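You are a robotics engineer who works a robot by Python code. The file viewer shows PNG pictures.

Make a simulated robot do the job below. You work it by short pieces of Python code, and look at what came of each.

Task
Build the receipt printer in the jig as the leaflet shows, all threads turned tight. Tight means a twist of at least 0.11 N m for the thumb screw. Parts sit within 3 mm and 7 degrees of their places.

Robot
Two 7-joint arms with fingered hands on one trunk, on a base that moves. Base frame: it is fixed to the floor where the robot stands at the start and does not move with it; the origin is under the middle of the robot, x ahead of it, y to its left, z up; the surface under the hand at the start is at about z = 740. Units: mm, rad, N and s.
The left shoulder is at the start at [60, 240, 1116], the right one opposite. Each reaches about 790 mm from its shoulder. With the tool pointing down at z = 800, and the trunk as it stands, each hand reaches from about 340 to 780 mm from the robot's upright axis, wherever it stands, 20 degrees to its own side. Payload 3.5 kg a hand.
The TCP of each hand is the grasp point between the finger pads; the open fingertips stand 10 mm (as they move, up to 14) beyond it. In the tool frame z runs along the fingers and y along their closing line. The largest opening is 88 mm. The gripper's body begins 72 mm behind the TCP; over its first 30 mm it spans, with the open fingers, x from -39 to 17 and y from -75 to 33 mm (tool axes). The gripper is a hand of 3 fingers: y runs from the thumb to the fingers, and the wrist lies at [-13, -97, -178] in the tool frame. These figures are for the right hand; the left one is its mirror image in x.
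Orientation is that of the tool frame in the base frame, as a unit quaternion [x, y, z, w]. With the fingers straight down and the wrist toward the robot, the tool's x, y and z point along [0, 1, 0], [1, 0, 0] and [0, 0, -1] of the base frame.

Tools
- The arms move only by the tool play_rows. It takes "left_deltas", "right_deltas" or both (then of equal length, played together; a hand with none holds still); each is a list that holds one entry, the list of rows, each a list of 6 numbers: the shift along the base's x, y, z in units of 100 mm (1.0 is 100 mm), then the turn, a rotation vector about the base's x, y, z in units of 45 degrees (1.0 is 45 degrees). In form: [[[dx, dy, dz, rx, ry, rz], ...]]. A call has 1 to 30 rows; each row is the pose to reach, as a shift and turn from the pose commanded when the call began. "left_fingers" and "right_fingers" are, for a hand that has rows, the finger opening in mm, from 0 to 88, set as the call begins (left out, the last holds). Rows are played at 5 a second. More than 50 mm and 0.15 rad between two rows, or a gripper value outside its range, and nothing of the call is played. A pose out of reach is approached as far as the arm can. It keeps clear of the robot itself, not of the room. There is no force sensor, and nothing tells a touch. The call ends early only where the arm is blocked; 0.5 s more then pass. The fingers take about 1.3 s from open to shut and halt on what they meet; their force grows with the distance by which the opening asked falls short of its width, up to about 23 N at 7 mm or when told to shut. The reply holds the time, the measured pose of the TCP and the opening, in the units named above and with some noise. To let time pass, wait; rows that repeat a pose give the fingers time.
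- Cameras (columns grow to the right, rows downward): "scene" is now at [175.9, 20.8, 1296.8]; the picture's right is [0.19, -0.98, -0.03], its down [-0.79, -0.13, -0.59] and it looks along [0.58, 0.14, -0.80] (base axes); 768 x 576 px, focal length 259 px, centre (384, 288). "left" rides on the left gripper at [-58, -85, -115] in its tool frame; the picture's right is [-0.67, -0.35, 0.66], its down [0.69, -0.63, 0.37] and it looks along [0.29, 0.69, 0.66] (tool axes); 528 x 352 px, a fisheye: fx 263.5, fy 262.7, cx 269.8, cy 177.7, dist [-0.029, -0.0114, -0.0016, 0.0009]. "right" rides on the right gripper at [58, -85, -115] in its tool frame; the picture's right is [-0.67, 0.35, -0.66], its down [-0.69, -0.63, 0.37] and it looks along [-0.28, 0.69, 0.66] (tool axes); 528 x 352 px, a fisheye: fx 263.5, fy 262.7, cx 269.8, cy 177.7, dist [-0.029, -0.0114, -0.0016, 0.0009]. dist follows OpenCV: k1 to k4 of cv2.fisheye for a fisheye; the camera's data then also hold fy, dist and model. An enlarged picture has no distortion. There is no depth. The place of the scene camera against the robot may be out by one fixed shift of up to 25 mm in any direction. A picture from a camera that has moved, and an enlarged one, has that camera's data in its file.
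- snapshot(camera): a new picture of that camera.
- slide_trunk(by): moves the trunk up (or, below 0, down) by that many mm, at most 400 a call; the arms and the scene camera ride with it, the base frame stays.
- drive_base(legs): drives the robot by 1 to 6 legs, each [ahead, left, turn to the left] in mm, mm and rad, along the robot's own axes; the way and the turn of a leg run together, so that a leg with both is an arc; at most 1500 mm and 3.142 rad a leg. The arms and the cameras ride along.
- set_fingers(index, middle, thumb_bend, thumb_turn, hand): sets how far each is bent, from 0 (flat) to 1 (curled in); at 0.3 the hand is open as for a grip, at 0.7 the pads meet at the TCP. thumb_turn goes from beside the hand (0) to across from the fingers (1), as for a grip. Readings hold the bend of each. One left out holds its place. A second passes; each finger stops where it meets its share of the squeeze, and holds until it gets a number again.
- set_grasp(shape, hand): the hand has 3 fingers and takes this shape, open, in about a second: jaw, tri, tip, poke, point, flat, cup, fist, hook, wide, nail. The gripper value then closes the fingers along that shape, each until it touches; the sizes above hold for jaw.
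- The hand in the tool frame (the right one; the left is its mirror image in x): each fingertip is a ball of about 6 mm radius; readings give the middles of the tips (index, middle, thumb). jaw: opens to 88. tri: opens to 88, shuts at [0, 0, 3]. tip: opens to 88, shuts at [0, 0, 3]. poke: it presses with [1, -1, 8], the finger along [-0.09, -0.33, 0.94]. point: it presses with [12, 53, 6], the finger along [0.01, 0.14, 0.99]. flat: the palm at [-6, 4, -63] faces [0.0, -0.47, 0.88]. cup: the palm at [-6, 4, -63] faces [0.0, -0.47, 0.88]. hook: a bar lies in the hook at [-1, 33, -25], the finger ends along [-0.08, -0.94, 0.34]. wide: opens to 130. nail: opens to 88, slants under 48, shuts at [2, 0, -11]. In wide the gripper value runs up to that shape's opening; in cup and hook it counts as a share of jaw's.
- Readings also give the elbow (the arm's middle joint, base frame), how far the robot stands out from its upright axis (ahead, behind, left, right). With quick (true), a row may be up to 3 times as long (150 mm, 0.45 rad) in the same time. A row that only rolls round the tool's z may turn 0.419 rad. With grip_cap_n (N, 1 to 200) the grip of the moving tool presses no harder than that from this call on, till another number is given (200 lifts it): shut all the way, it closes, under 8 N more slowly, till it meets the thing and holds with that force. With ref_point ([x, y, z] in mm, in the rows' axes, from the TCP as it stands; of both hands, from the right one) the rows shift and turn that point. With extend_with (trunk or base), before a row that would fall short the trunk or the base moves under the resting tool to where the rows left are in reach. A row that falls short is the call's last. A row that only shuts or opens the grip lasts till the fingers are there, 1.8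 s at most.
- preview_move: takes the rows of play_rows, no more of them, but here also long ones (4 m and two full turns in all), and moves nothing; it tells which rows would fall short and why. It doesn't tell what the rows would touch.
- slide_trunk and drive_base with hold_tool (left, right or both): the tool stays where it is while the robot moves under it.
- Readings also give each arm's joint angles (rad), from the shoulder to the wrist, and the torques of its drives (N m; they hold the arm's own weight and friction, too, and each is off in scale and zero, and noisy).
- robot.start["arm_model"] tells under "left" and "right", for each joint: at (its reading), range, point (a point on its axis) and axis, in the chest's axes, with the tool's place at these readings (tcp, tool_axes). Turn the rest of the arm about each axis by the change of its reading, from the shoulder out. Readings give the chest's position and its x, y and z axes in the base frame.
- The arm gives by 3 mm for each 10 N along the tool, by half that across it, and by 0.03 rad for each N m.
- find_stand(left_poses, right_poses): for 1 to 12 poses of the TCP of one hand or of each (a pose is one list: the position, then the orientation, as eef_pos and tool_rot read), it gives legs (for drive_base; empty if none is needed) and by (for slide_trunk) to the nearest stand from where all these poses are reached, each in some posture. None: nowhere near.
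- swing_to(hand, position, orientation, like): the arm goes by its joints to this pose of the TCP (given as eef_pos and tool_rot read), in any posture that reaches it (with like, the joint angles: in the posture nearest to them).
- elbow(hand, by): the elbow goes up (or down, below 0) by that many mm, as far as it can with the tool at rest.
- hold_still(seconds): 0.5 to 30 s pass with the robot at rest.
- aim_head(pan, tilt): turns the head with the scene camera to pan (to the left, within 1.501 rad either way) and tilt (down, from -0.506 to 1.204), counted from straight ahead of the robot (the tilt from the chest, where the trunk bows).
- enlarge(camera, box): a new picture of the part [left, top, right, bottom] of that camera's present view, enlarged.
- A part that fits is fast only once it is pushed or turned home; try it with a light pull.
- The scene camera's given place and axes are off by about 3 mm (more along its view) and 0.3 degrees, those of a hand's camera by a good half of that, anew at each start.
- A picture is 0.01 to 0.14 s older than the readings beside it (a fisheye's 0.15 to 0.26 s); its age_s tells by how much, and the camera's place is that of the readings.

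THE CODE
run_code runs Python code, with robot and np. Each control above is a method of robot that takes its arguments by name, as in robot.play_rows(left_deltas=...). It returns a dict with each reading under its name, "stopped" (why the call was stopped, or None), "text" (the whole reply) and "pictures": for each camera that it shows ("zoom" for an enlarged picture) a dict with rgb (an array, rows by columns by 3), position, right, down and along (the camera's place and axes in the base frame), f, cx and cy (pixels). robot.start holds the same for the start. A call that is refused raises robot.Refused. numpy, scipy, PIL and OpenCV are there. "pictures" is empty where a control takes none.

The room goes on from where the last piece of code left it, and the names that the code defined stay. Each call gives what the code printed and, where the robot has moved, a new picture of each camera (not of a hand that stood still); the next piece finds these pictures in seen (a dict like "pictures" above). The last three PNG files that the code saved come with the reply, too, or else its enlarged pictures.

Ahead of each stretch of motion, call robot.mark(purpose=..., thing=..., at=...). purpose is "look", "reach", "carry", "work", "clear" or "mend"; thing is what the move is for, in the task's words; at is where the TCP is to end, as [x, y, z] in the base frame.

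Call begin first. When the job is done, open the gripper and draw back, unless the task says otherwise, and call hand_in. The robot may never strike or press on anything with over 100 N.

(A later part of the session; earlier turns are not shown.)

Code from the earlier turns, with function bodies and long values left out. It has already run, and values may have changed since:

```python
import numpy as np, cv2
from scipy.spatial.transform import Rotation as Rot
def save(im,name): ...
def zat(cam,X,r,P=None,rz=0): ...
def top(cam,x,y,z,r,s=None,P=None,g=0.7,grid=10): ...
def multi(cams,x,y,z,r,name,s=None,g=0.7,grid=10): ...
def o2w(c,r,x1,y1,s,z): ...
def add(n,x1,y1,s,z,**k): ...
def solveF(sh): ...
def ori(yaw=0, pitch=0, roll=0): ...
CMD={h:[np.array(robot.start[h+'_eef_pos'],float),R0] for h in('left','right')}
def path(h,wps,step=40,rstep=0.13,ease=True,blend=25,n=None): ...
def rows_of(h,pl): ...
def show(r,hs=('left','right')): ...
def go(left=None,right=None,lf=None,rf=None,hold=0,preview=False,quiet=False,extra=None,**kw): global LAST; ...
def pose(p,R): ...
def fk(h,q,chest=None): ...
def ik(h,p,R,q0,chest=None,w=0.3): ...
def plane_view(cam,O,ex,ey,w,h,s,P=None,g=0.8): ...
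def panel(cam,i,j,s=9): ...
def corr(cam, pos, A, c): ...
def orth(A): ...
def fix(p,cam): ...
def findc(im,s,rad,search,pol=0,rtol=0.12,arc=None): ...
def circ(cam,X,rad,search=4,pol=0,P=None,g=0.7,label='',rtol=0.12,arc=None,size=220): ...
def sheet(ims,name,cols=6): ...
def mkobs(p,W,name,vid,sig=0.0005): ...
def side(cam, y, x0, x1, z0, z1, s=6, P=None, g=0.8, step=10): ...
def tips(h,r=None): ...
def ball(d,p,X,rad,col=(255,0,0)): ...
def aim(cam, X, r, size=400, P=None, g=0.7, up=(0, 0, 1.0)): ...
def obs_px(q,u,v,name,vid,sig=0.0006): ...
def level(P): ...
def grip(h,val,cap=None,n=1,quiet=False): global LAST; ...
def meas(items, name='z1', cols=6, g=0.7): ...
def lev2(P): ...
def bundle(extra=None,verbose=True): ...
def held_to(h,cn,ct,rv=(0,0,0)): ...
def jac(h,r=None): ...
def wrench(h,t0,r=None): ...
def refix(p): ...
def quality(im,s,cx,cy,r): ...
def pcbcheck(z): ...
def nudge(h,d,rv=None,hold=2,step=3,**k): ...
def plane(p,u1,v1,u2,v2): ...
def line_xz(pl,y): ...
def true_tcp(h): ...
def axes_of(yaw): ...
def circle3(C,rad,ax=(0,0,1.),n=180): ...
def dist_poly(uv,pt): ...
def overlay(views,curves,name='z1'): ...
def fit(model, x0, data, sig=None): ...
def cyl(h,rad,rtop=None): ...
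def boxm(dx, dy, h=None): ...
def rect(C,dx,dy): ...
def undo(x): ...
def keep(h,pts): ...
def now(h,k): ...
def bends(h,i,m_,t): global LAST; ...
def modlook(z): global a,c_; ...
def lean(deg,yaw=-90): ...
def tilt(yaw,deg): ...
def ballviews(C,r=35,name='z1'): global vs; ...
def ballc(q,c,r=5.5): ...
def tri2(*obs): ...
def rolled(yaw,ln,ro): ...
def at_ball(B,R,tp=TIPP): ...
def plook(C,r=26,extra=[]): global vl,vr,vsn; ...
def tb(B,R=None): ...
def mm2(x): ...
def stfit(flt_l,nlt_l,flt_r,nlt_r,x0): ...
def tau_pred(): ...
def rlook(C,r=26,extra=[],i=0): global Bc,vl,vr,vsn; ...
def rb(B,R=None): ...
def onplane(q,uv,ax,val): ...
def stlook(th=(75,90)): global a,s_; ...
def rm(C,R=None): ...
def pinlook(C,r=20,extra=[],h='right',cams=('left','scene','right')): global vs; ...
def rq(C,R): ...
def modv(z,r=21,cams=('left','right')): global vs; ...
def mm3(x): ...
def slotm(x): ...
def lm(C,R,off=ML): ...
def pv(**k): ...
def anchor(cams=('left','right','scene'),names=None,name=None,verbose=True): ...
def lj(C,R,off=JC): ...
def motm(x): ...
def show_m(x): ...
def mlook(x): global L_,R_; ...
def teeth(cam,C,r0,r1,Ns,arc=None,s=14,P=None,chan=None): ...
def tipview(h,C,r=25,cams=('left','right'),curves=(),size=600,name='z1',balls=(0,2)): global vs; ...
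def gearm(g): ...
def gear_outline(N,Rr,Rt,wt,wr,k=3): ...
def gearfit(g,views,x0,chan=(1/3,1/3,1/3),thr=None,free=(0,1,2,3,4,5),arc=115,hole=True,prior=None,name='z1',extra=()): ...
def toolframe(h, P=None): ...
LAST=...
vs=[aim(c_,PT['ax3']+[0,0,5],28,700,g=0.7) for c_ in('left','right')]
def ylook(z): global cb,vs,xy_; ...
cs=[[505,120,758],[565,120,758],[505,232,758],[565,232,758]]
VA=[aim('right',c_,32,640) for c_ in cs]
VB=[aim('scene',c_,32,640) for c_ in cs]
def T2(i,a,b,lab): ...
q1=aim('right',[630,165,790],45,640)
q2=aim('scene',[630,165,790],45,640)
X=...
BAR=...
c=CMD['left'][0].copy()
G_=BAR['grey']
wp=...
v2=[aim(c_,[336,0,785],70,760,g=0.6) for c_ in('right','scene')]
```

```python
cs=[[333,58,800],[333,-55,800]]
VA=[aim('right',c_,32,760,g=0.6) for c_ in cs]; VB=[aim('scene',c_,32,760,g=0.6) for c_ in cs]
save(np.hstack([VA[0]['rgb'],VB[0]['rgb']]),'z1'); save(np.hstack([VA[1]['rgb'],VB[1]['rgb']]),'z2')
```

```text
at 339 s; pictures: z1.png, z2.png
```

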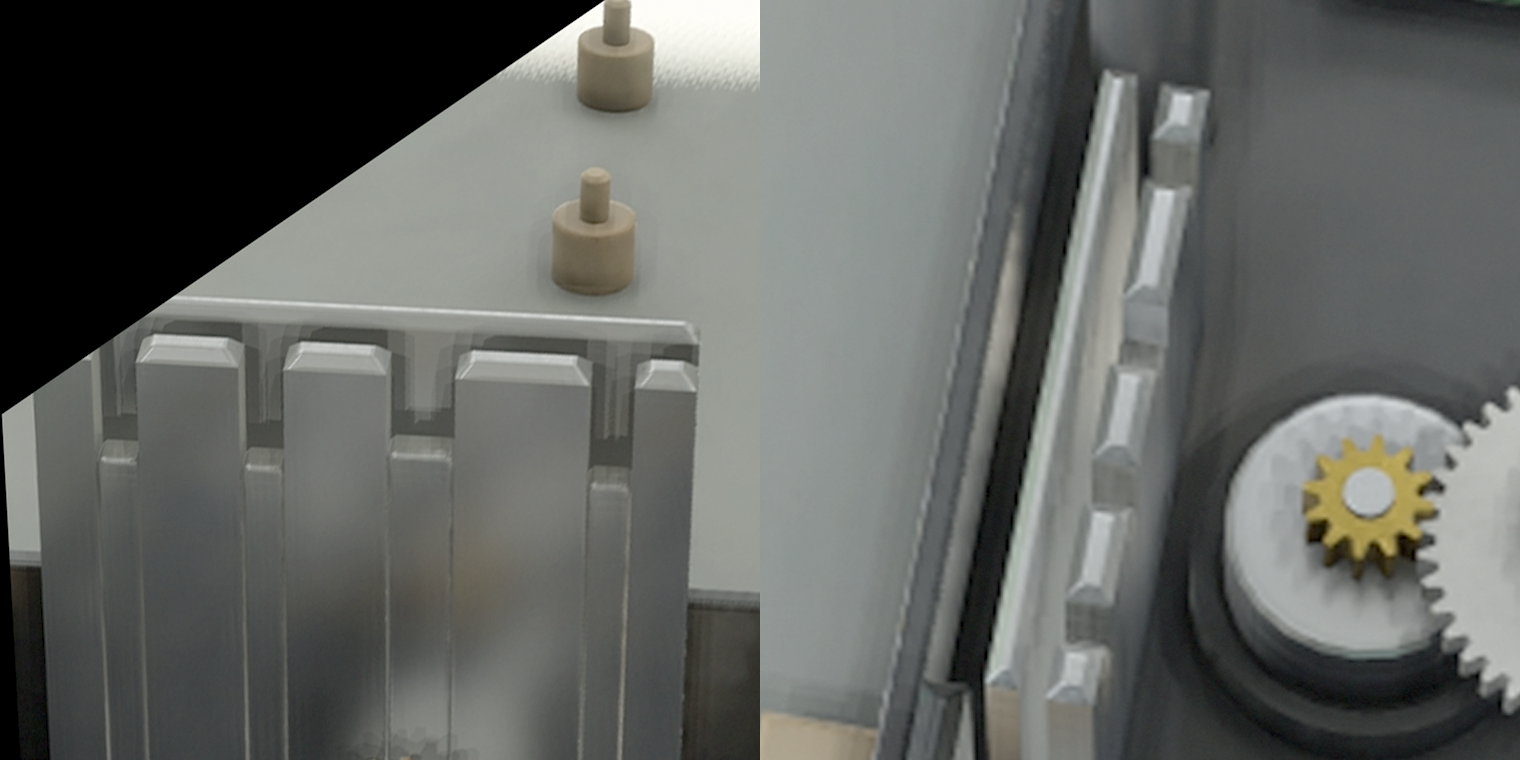

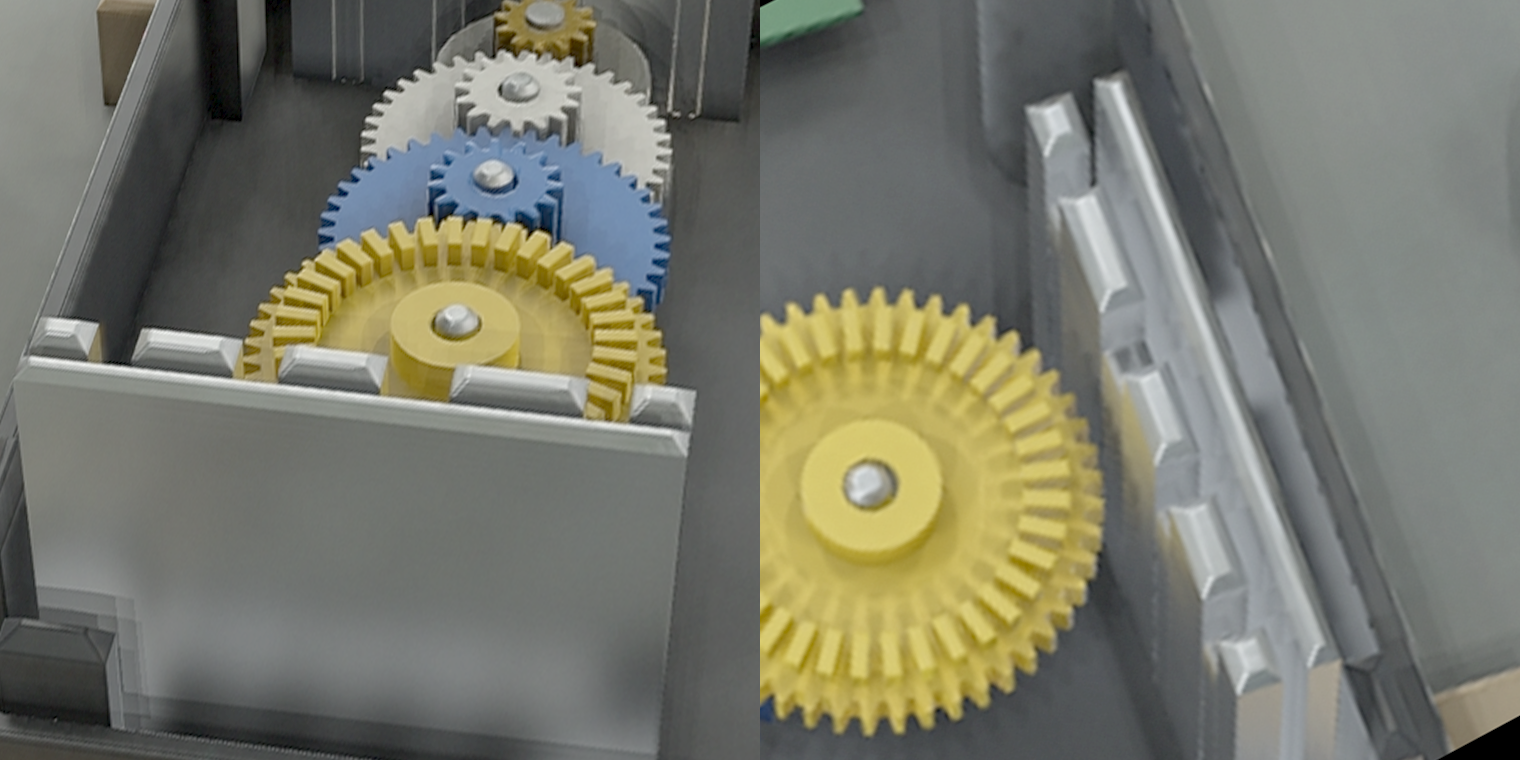

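```python
for lab,a,b in [('L5f',(635,388),(439,143)),('L5r',(697,390),(449,91)),('L4f',(456,380),(408,305)),('L4r',(590,386),(431,188)),('L3f',(285,372),(375,463)),('L3r',(390,376),(398,368)),('L2f',(137,364),(352,604)),('L2r',(243,368),(372,510)),('Lplate rear inner',(699,345),(377,77)),('L4 top front',(472,355),(392,287))]: T2(0,a,b,lab)
for lab,a,b in [('R5f',(630,417),(324,145)),('R5r',(690,422),(312,96)),('R4f',(450,401),(381,303)),('R4r',(585,414),(338,196)),('R3f',(277,380),(437,455)),('R3r',(381,393),(405,368)),('R2f',(131,363),(480,588)),('R2r',(235,376),(445,505)),('R1f',(29,349),(520,683)),('R1r',(89,356),(502,641)),('Rplate f outer',(14,380),(578,662)),('Rplate r outer',(686,455),(368,73))]: T2(1,a,b,lab)
for u in ((226,684),(257,686),(286,700),(334,703)): print('B0',onplane(VB[0],u,2,802.5).round(2))
for u in ((549,668),(578,662),(477,696),(520,683)): print('B1',onplane(VB[1],u,2,802.5).round(2))
for u in ((100,457),(137,458),(246,465),(282,466),(390,451),(452,453),(589,485),(630,486),(120,440),(420,436),(610,467)): print('A0',u,onplane(VA[0],u,1,55.6).round(2))
```

```text
L5f [354.6  56.6 801.2] 0.04
L5r [359.6  56.7 801.2] 0.1
L4f [339.6  56.7 801.1] 0.04
L4r [350.6  56.7 801.1] 0.16
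L3f [325.2  57.  800.9] 0.07
L3r [333.9  56.6 801.1] 0.09
L2f [312.6  56.7 801. ] 0.02
L2r [321.3  56.6 801.1] 0.31
Lplate rear inner [359.5  62.9 802. ] 0.13
L4 top front [340.6  58.3 802.6] 0.17
R5f [354.4 -57.2 801.1] 0.06
R5r [359.1 -57.6 801.5] 0.19
R4f [339.3 -57.3 800.6] 0.0
R4r [350.3 -56.9 800.2] 0.34
R3f [324.7 -57.3 800.8] 0.02
R3r [333.3 -57.2 800.5] 0.19
R2f [312.2 -57.  800.7] 0.18
R2r [320.7 -56.5 799.9] 0.16
R1f [303.3 -57.3 801.1] 0.01
R1r [307.9 -56.9 800.4] 0.49
Rplate f outer [303.3 -62.3 802. ] 0.1
Rplate r outer [359.2 -62.7 802.5] 0.18
B0 [303.38  65.67 802.5 ]
B0 [303.65  63.12 802.5 ]
B0 [302.87  60.55 802.5 ]
B0 [303.3  56.6 802.5]
B1 [303.32 -59.79 802.5 ]
B1 [303.05 -62.23 802.5 ]
B1 [302.9  -53.36 802.5 ]
B1 [302.84 -57.09 802.5 ]
A0 (100, 457) [309.32  55.6  792.4 ]
A0 (137, 458) [312.51  55.6  792.49]
A0 (246, 465) [321.85  55.6  792.36]
A0 (282, 466) [324.93  55.6  792.45]
A0 (390, 451) [334.13  55.6  794.48]
A0 (452, 453) [339.38  55.6  794.6 ]
A0 (589, 485) [350.99  55.6  792.16]
A0 (630, 486) [354.44  55.6  792.27]
A0 (120, 440) [311.1   55.6  794.19]
A0 (420, 436) [336.67  55.6  796.1 ]
A0 (610, 467) [352.71  55.6  794.03]
at 339 s; pictures: none, as the robot has not moved
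```

```python
SL={1:310.6,2:323.05,3:336.55,4:352.5}; YC=1.6; HY=-0.18
go(left=[(np.array([G_[0]-0.5,175.0,774.5]),ori(0))],lf=11,step=5,hold=3)
anchor(verbose=False)
def barm(L=121,t=2.9,h=17.3):
    def m(x):
        C=np.array(x[:3]); R=Rot.from_euler('xyz',x[3:6],degrees=True); f=lambda a,b,c:C+R.apply([a*t/2,b*L/2,-c*h])
        d={}
        for nm,a in(('f',-1),('r',1)):
            for s,b in(('L',1),('R',-1)):
                d[s+nm+'t']=f(a,b,0); d[s+nm+'b']=f(a,b,1); d[s+nm]=np.linspace(f(a,b,0),f(a,b,1),20)
            d[nm+'t']=np.linspace(f(a,-1,0),f(a,1,0),60); d[nm+'b']=np.linspace(f(a,-1,1),f(a,1,1),60)
        d['wire']=np.array([f(*k) for k in[(-1,-1,0),(-1,1,0),(1,1,0),(1,-1,0),(-1,-1,0),(-1,-1,1),(1,-1,1),(1,-1,0),(1,-1,1),(1,1,1),(1,1,0),(-1,1,0),(-1,1,1),(-1,-1,1)]])
        d['Lb']=f(0,1,1); d['Rb']=f(0,-1,1); d['cb']=f(0,0,1)
        return d
    return m
tp=tipview('left',G_+[0,0,3],30,cams=('left','right'),balls=(0,1,2),size=700,curves=[(barm()([*G_,0,0,0])['wire'],(255,0,0))])
```

```text
left t 341.1 pos [490.3 174.9 774.3] err [-1.3 -0.1 -0.2] rot err [ 0.16  0.   -0.  ] open 12.3 tips [[-5.7, 10.1, 1.6], [8.8, 10.8, 2.5], [-0.6, -11.1, 1.7]]
true tcp [490.3 174.9 774.3] tips [[500.4, 169.2, 772.7], [501.1, 183.7, 771.8], [479.2, 174.3, 772.6]]
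at 341 s; pictures: scene, left, z1.png
```

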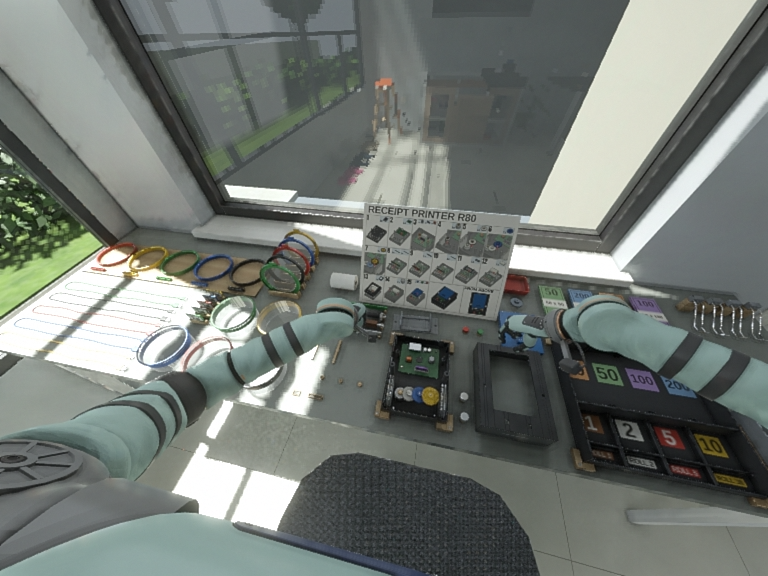

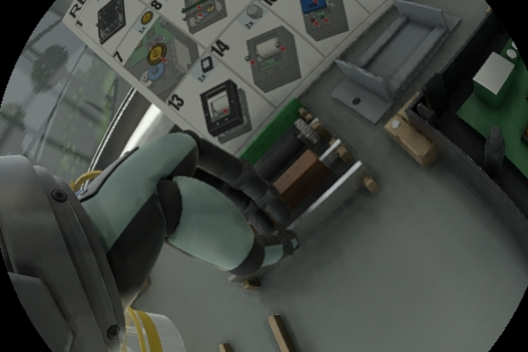

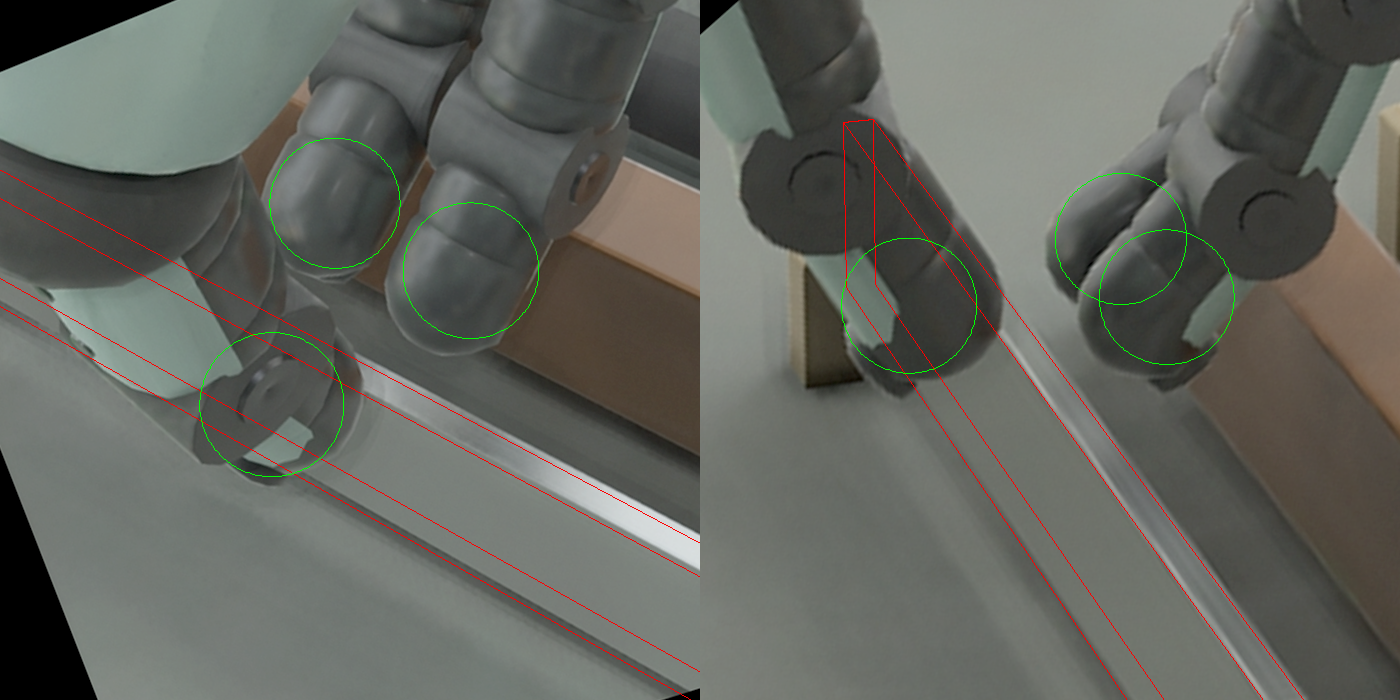

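```python
for lab,a,b in(('index',(452,290),(443,317)),('middle',(327,213),(407,247)),('thumb',(288,405),(230,308))):
    X,e=tri2((vs[0],a),(vs[1],b)); print(lab,X.round(1),round(e,2))
print(onplane(vs[1],(303,305),1,174.5).round(1),onplane(vs[1],(378,315),1,169.5).round(1),onplane(vs[1],(347,245),1,183.5).round(1))
```

```text
index [498.8 170.1 770.9] 0.24
middle [500.  183.8 771.3] 0.15
thumb [480.5 173.5 772.3] 0.35
[487.5 174.5 771.4] [492.6 169.5 772. ] [494.3 183.5 772.3]
at 341 s; pictures: none, as the robot has not moved
```

```python
t0=np.array(LAST['left_joint torques']); c=CMD['left'][0].copy()
go(left=[(c+[1.7,0.3,-2],None),(c+[1.7,0.3,-13.5],None)],step=4,blend=1,hold=1); print(wrench('left',t0))
anchor(verbose=False,cams=('right',))
tp=tipview('left',G_+[0,0,-3],30,cams=('left','right'),balls=(),size=700,curves=[(barm()([*G_,0,0,0])['wire'],(255,0,0))],name='z2')
grip('left',0,cap=5); print(wrench('left',t0))
anchor(verbose=False,cams=('right',))
tp=tipview('left',G_+[0,0,-3],30,cams=('left','right'),balls=(),size=700,curves=[(barm()([*G_,0,0,0])['wire'],(255,0,0))])
```

```text
left t 343.0 pos [491.5 174.6 763.9] err [-1.8 -0.7  2.9] rot err [ 0.24 -0.57  0.16] open 9.6 tips [[-5.6, 10.9, 4.4], [9.1, 8.6, 1.3], [-0.4, -11.2, 1.9]]
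(array([-2.31,  0.4 ,  8.13,  0.25,  0.06,  0.04]), array([-3. ,  1.6,  8.6]))
true tcp [491.5 174.6 763.9] tips []
left t 343.9 pos [492.9 175.  764.6] err [-0.4 -0.3  3.6] rot err [ 0.24 -0.41  0.  ] open 0.0 tips [[-5.3, 5.1, 4.2], [9.8, 5.2, 2.4], [0.3, -8.5, 2.9]]
(array([ 0.91, -1.17,  7.06,  0.28, -0.05,  0.1 ]), array([0.7, 0.2, 7.5]))
true tcp [492.9 175.  764.6] tips []
at 344 s; pictures: scene, left, z2.png, z1.png
```

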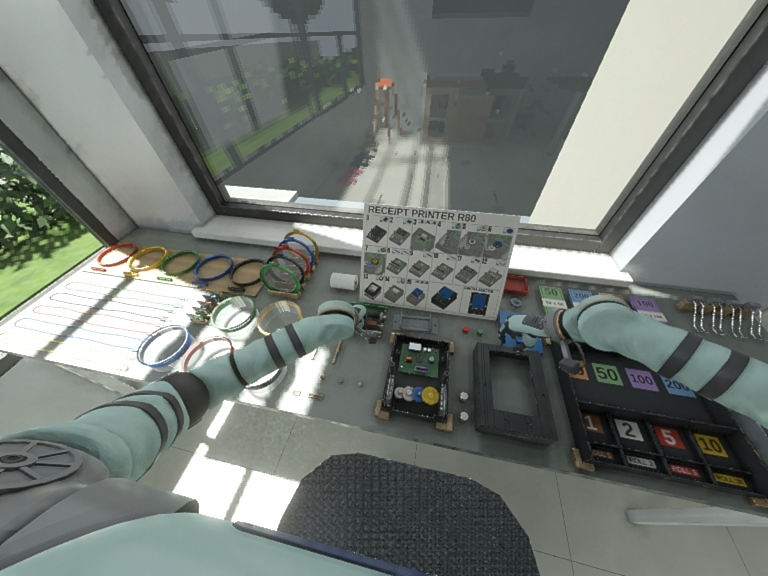

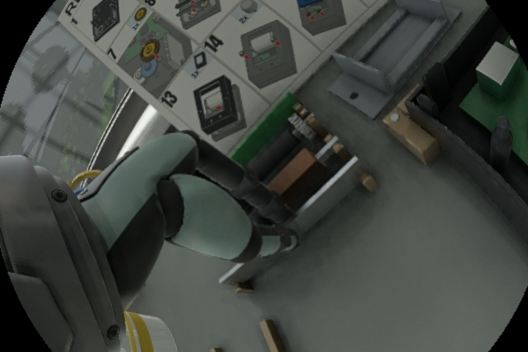

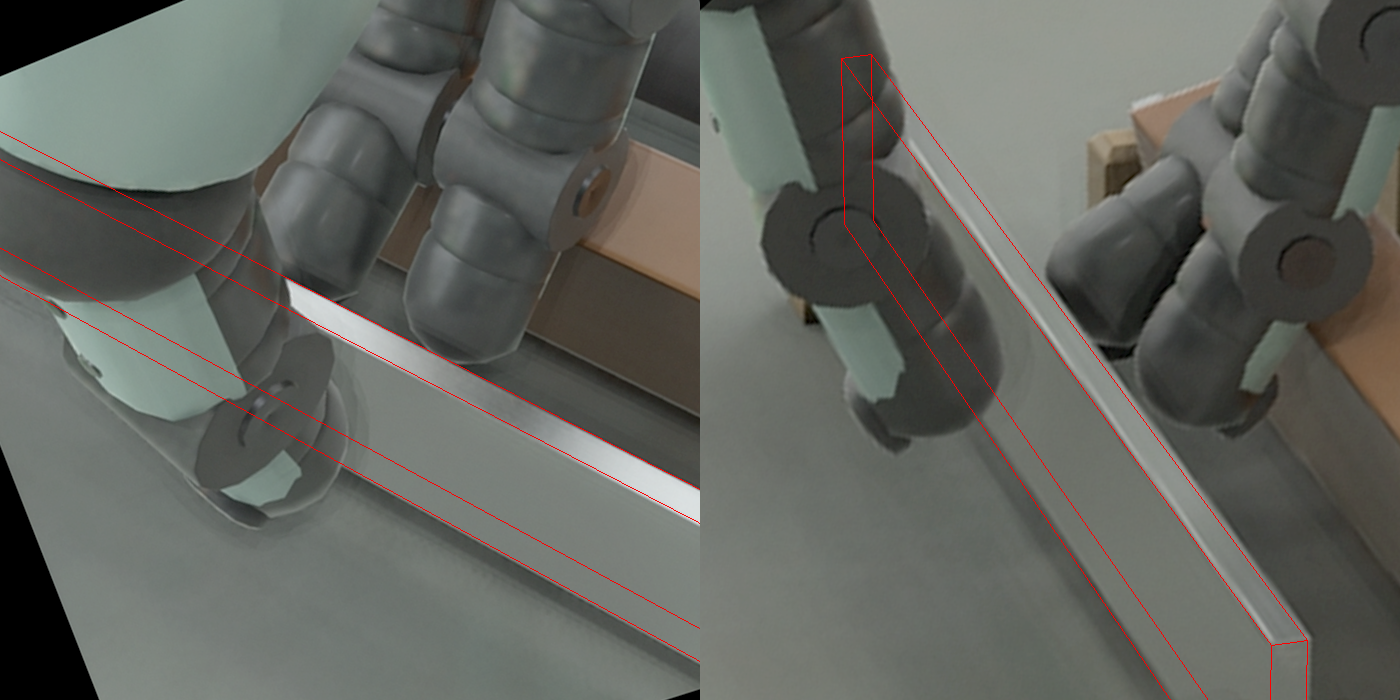

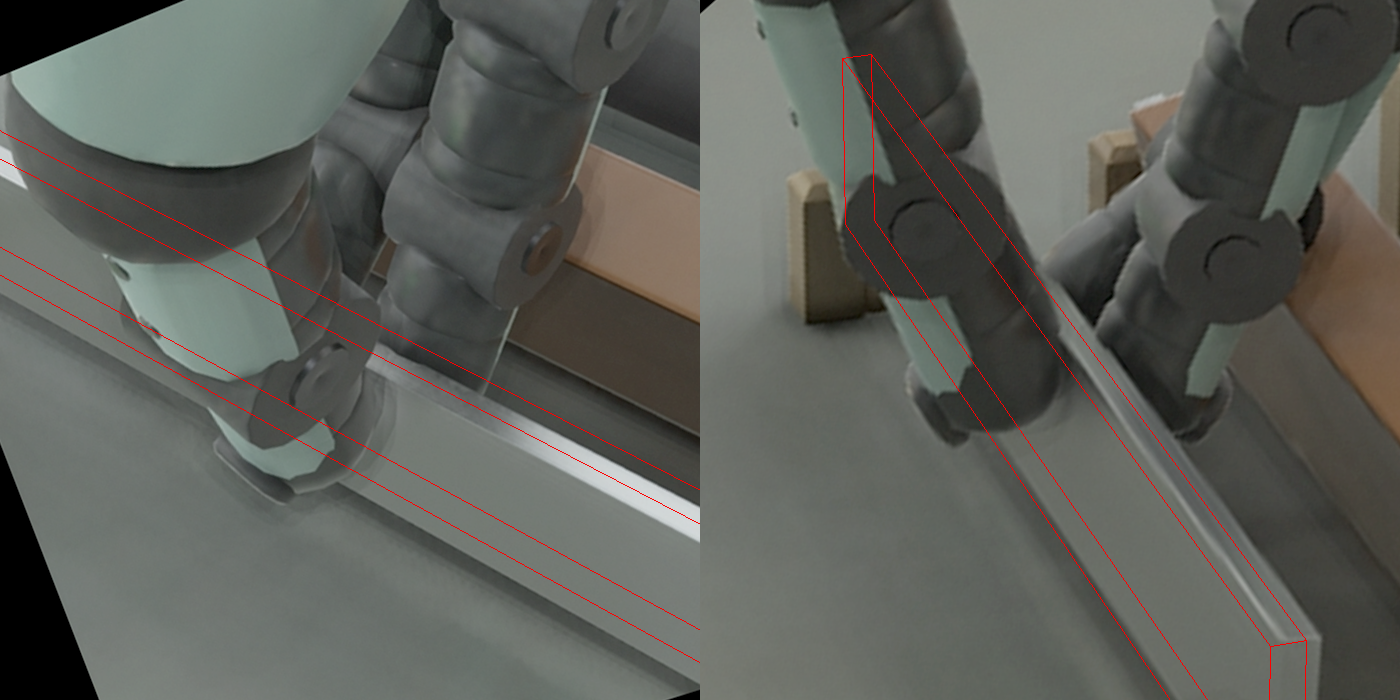

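```python
qs=[aim('right',[498,185,757],20,700,g=0.5),aim('left',[498,165,757],30,700,g=0.5)]
save(np.hstack([q['rgb'] for q in qs]),'z1')
qs2=[aim('right',[500,178,757],45,700,g=0.5),aim('scene',[500,170,757],60,700,g=0.5)]
save(np.hstack([q['rgb'] for q in qs2]),'z2')
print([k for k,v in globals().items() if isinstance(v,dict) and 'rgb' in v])
```

```text
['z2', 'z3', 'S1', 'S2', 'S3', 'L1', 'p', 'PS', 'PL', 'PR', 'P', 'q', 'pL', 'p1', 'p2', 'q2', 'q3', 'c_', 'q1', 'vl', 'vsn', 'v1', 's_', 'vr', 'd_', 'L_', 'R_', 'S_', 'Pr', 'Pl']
at 344 s; pictures: z1.png, z2.png
```

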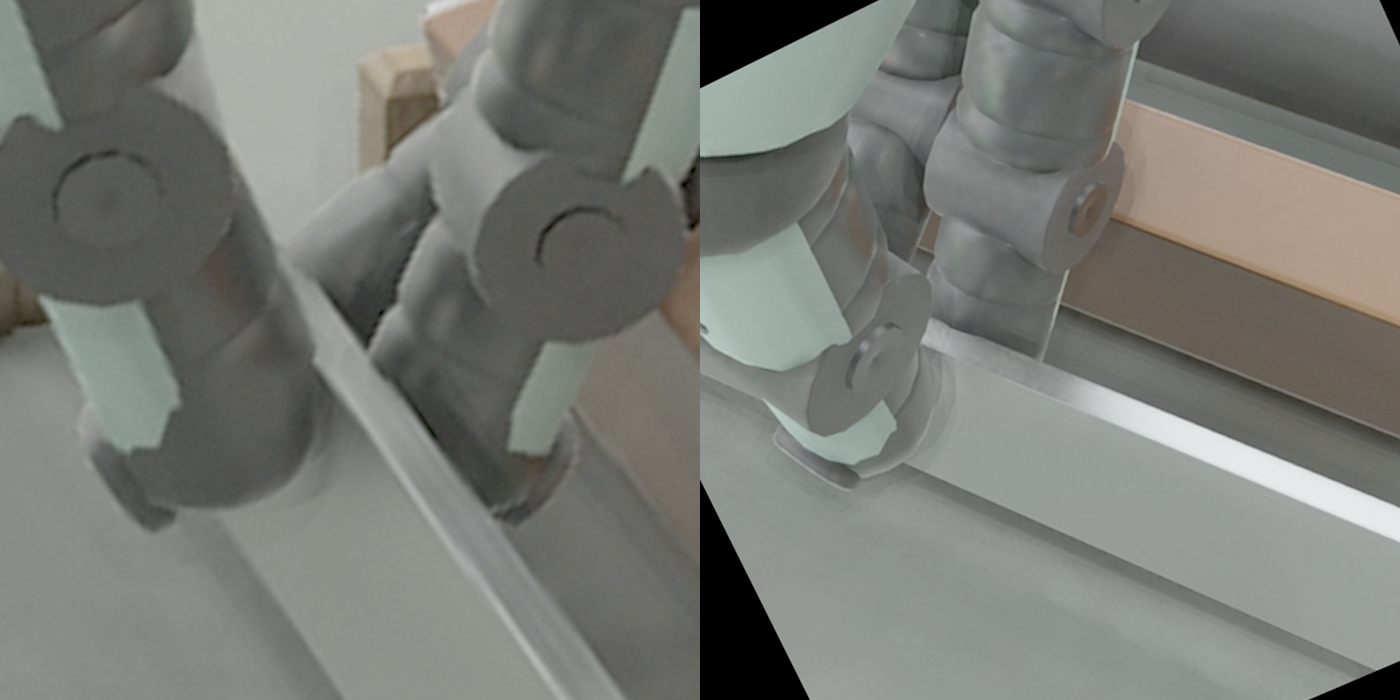

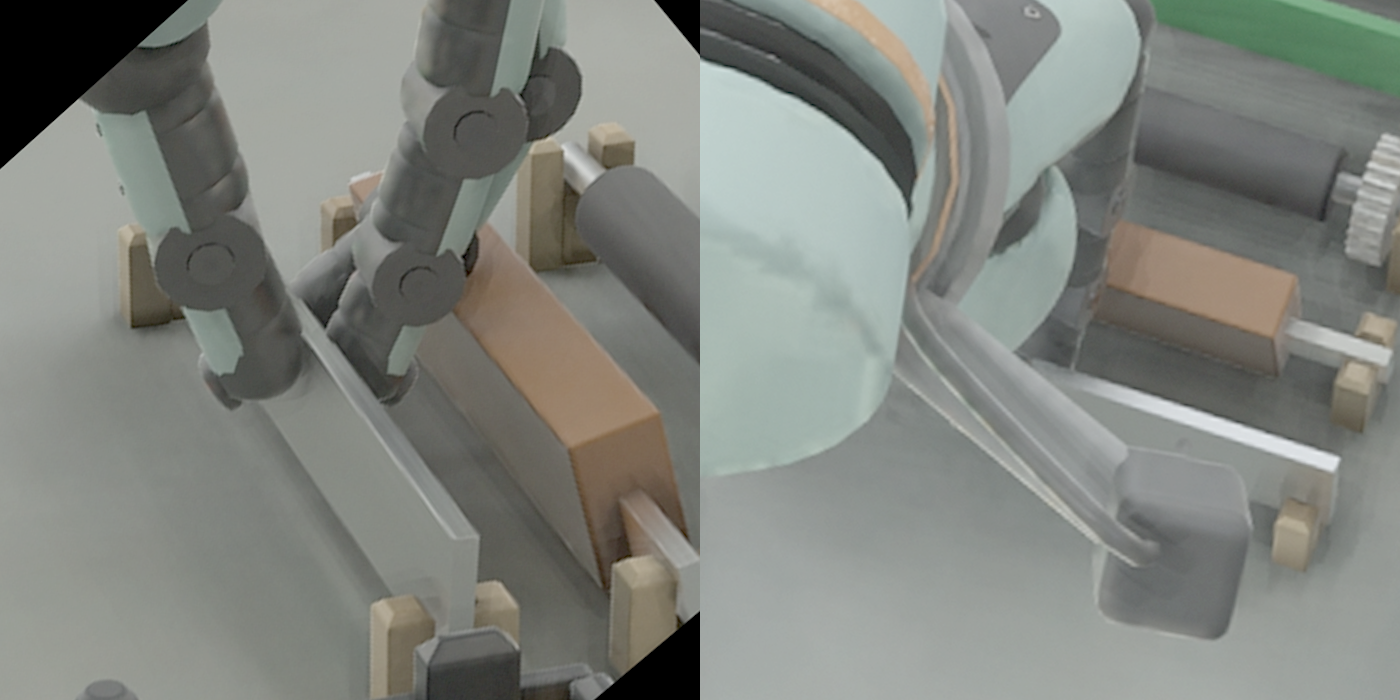

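```python
for lab,uv,y in(('thumb',(215,402),174.3),('index',(470,412),170),('middle',(372,280),184.3),('idx knuckle',(578,250),163),('thumb knuckle',(107,198),166)):
    print(lab,onplane(qs[0],uv,1,y).round(1))
for uv in((570,447),(660,410),(605,590)): print('brown',onplane(qs2[0],uv,1,134).round(1))
for uv in((452,541),(477,537)): print('grey',onplane(qs2[0],uv,1,115.4).round(1))
```

```text
thumb [486.7 174.3 760.3]
index [500.2 170.  759.7]
middle [499.1 184.3 761.5]
idx knuckle [503.9 163.  772.1]
thumb knuckle [478.2 166.  777.5]
brown [513.  134.  762.4]
brown [524.4 134.  765.5]
brown [518.1 134.  741.9]
grey [491.3 115.4 763.1]
grey [494.3 115.4 763.1]
at 344 s; pictures: none, as the robot has not moved
```

```python
robot.mark(purpose='carry',thing='grey bar',at=[311,1,812])
c=CMD['left'][0].copy()
go(left=[(c+[0,0,28],None)],step=8,hold=1); print(wrench('left',t0))
anchor(verbose=False,cams=('right','scene'))
qs2=[aim('right',[505,165,772],50,700,g=0.6),aim('left',[497,160,775],55,700,g=0.6)]
save(np.hstack([q['rgb'] for q in qs2]),'z1')
```

```text
left t 345.3 pos [492.5 175.4 788.6] err [-0.8  0.1 -0.4] rot err [ 0.08 -0.08  0.16] open 0.0 tips [[-5.3, 3.6, 3.8], [9.4, 6.2, 3.2], [-0.4, -6.7, 1.2]]
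(array([-1.71,  0.28, -0.22, -0.06, -0.33,  0.04]), array([-0.2, -0. , -0.3]))
at 345 s; pictures: scene, left, z1.png
```

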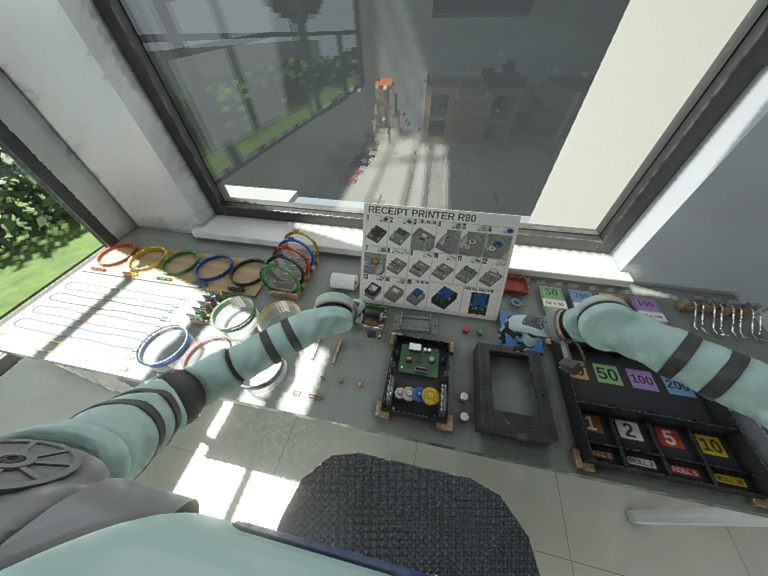

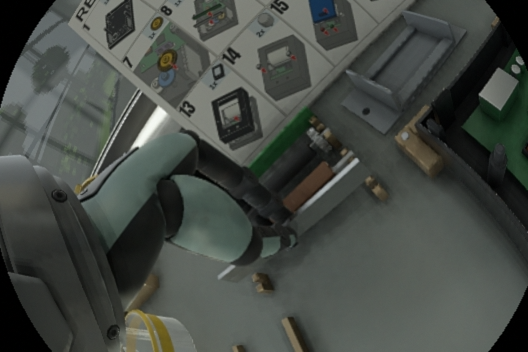

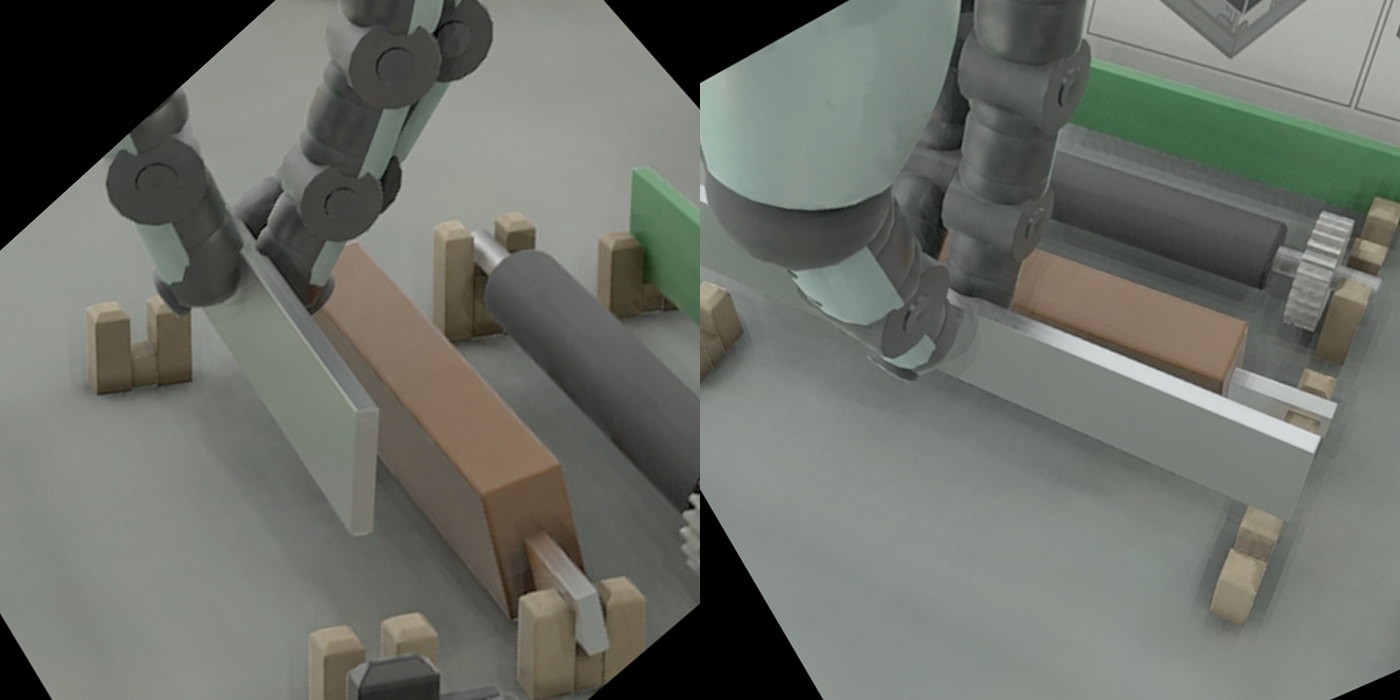

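```python
tg=np.array([SL[1]+1,YC-0.5,831.0])
wp=[(np.array([485,165,852]),None),(np.array([335,12,853]),None),(tg,None)]
if pv(left=wp,blend=20):
    robot.mark(purpose='carry',thing='grey bar',at=list(tg))
    go(left=wp,blend=20,hold=3)
anchor()
def barlook(x,z,cams=('left','right'),r=22,size=560,g=0.6):
    global VL,VR
    VR=[aim(c_,[x,-55,z],r,size,g=g) for c_ in cams]; VL=[aim(c_,[x,58,z],r,size,g=g) for c_ in cams]
    save(np.vstack([np.hstack([q['rgb'] for q in VL]),np.hstack([q['rgb'] for q in VR])]),'z1')
barlook(SL[1],815,('left','right','scene'),r=24,size=500)
```

```text
every row is in reach
left t 348.6 pos [312.2  -0.1 829.8] err [ 0.6 -1.2 -1.2] rot err [ 0.08 -0.08  0.  ] open 0.0 tips [[-5.3, 3.6, 3.8], [9.4, 6.2, 3.2], [-0.4, -6.7, 1.2]]
left anchors ['postR', 'nailBR', 'nailFL', 'nailFR', 'crR', 'screwA', 'screwB'] corr [ 0.24  0.35 -1.69] [ 0.4  0.6 -0.2] res [0.08 0.57 0.03 0.14 0.22 0.03 0.06]
right anchors ['postR', 'nailBR', 'nailFR', 'crR', 'screwA', 'screwB'] corr [-1.1  -0.23  0.76] [ 0.9 -0.7 -0.8] res [0.07 0.05 0.05 0.02 0.03 0.25]
scene anchors ['postL', 'postR', 'nailBR', 'nailFR', 'crR', 'screwA', 'screwB'] corr [ 0.06  0.06 -0.26] [ 0.1 -0.4 -0.1] res [0.14 0.09 0.09 0.12 0.08 0.01 0.09]
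at 349 s; pictures: scene, left, z1.png
```

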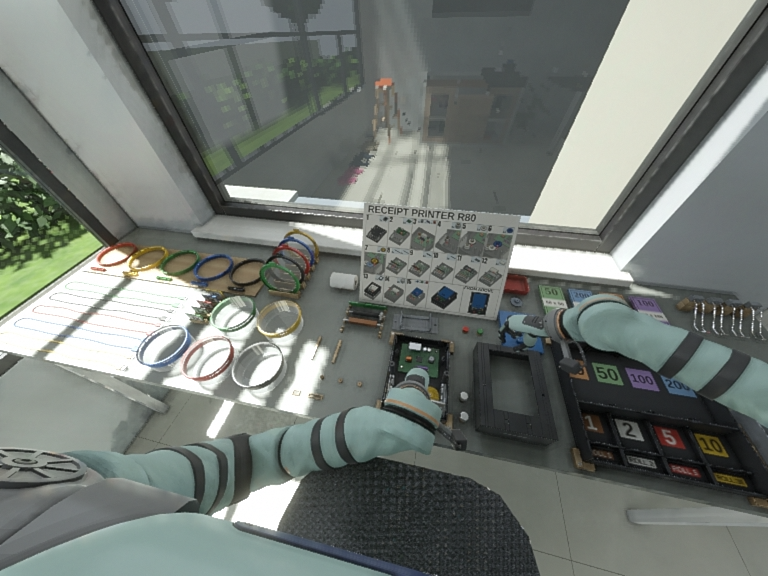

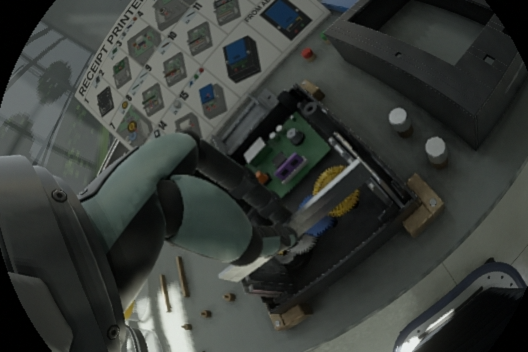

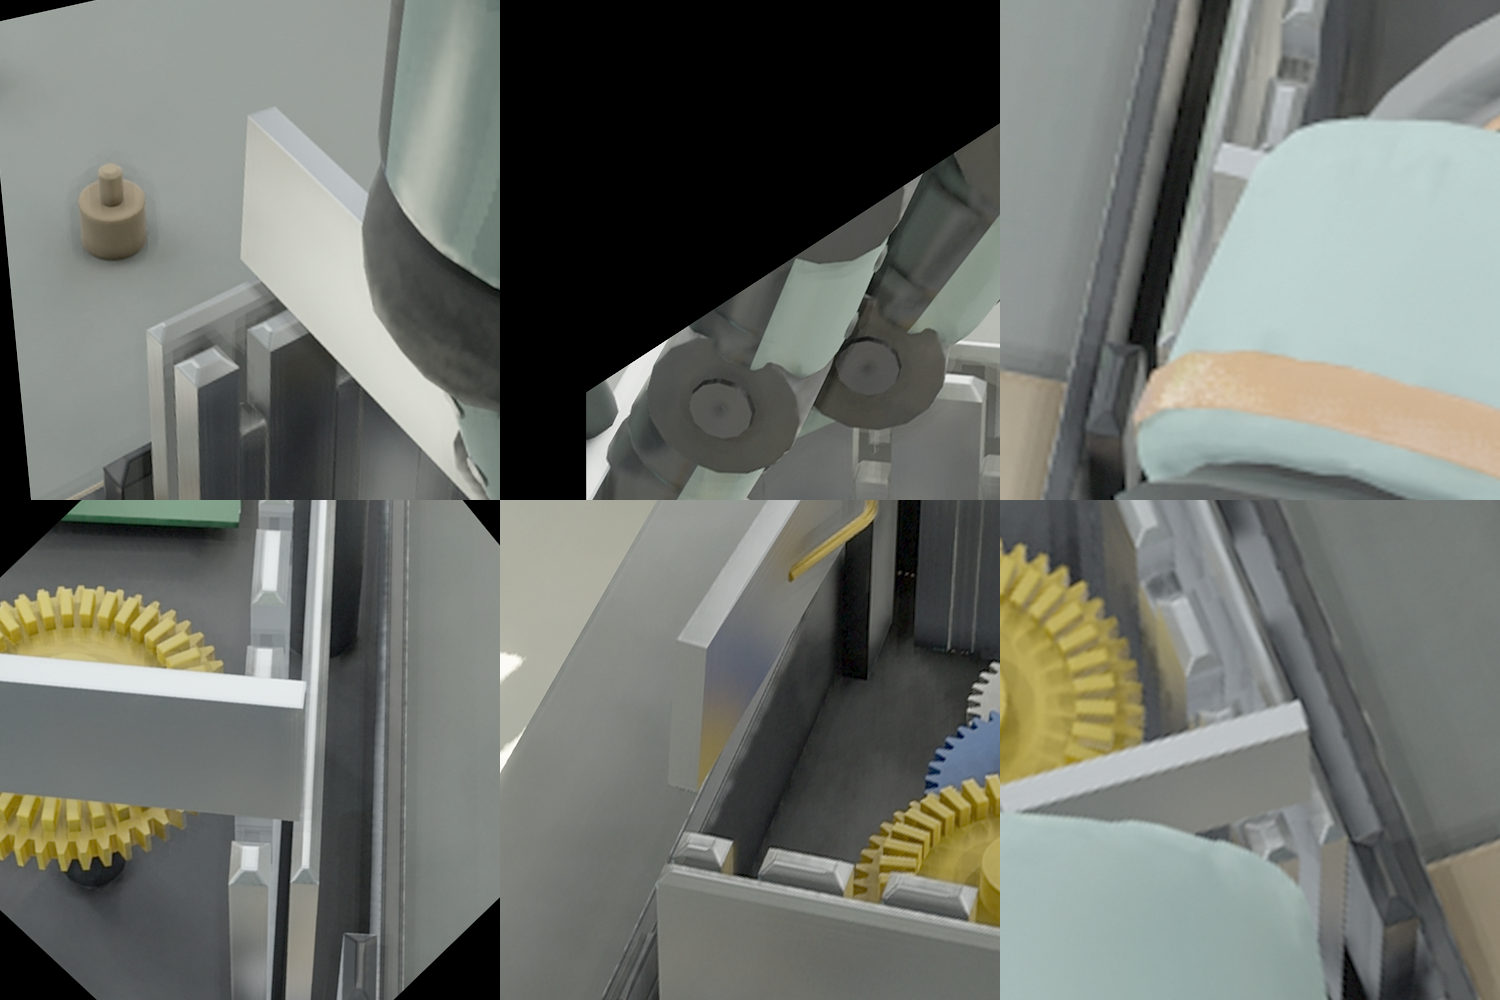

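```python
m=barm()
x=fit(m,[310,1.6,829,0,0,0],[(VL[0],'Lft',[(248,118)]),(VL[0],'Lrt',[(275,107)]),(VL[0],'Lfb',[(241,259)]),(VL[2],'Lft',[(215,170)]),(VL[2],'Lrt',[(222,143)]),
 (VR[0],'Rft',[(303,208)]),(VR[0],'Rrt',[(306,183)]),(VR[0],'Rfb',[(296,320)]),(VR[1],'Rft',[(178,138)]),(VR[1],'Rrt',[(206,144)]),(VR[1],'Rfb',[(169,285)]),(VR[1],'Rrb',[(197,291)]),(VR[2],'Rft',[(307,229)]),(VR[2],'Rrt',[(301,201)]),(VR[2],'Rfb',[(309,298)])])
M=m(x); print(M['Lb'].round(2),M['Rb'].round(2),M['cb'].round(2))
def combs():
    cv=[]
    for y0,y1,dx in((56.7,60.6,0.18),(-53.4,-57.2,-0.18)):
        for a,b in((303.4,308.7),(312.4,321.2),(324.95,333.7),(339.45,350.55),(354.45,359.4)):
            cv.append((np.array([[a+dx,y0,801.1],[b+dx,y0,801.1],[b+dx,y1,801.1],[a+dx,y1,801.1],[a+dx,y0,801.1]]),(0,255,0)))
    for y0,y1,dx in((63.0,65.6,0.18),(-59.8,-62.4,-0.18)):
        cv.append((np.array([[303.4+dx,y0,802.1],[359.4+dx,y0,802.1],[359.4+dx,y1,802.1],[303.4+dx,y1,802.1],[303.4+dx,y0,802.1]]),(0,255,0)))
    return cv
overlay(VL,[(M['wire'],(255,0,0))]+combs(),'z1'); overlay(VR,[(M['wire'],(255,0,0))]+combs(),'z2')
```

```text
fit [310.52   1.02 829.03  -1.12   3.33  -3.82] res px [ 1. -2.  0.  0.  1.  0.  3.  3.  4.  3. -8. -0. -8. -1. -3.  1.  1. -0.  3.  2.  2. -3.  2. -1.  5.  1.  2.  2.  8.  3.]
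[313.46  61.11 810.58] [305.54 -59.61 812.94] [309.5    0.75 811.76]
at 349 s; pictures: z1.png, z2.png
```

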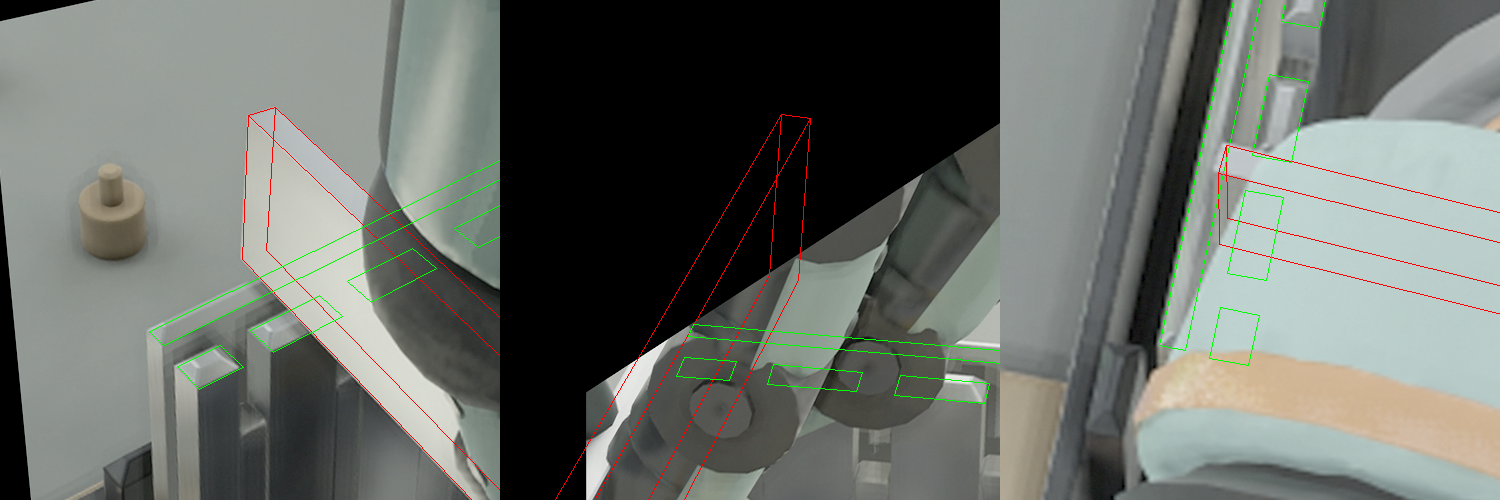

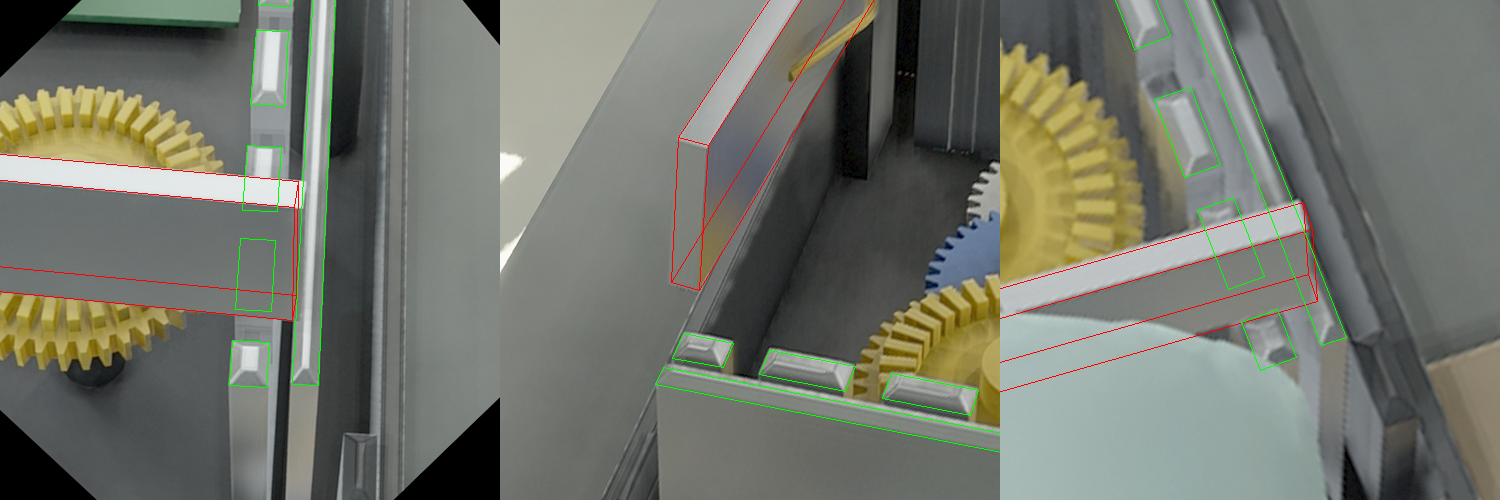

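```python
t0=np.array(LAST['left_joint torques'])
p,R=held_to('left',M['cb'],[SL[1],YC,805.2],(1.1,-3.3,3.64))
go(left=[(p,R)],step=4,rstep=0.04,ease=False,hold=2)
NL=['postL','postR','nailFL','nailFR','crR','screwA','screwB']
def anc():
    anchor(cams=('left',),names=NL,verbose=False); anchor(cams=('right','scene'),verbose=False)
anc(); barlook(SL[1],811,('left','right','scene'),r=20,size=500)
m=barm(L=121.6); M=m([SL[1],YC,822.5,0,0,HY])
overlay(VL,[(M['wire'],(255,0,0))]+combs(),'z1'); overlay(VR,[(M['wire'],(255,0,0))]+combs(),'z2')
```

```text
left t 349.7 pos [310.5   1.5 824.3] err [-1.2 -0.2 -0.2] rot err [-0.12 -0.11  0.  ] open 0.0 tips [[-5.3, 3.6, 3.8], [9.4, 6.2, 3.2], [-0.4, -6.7, 1.2]]
at 350 s; pictures: scene, left, z1.png, z2.png
```

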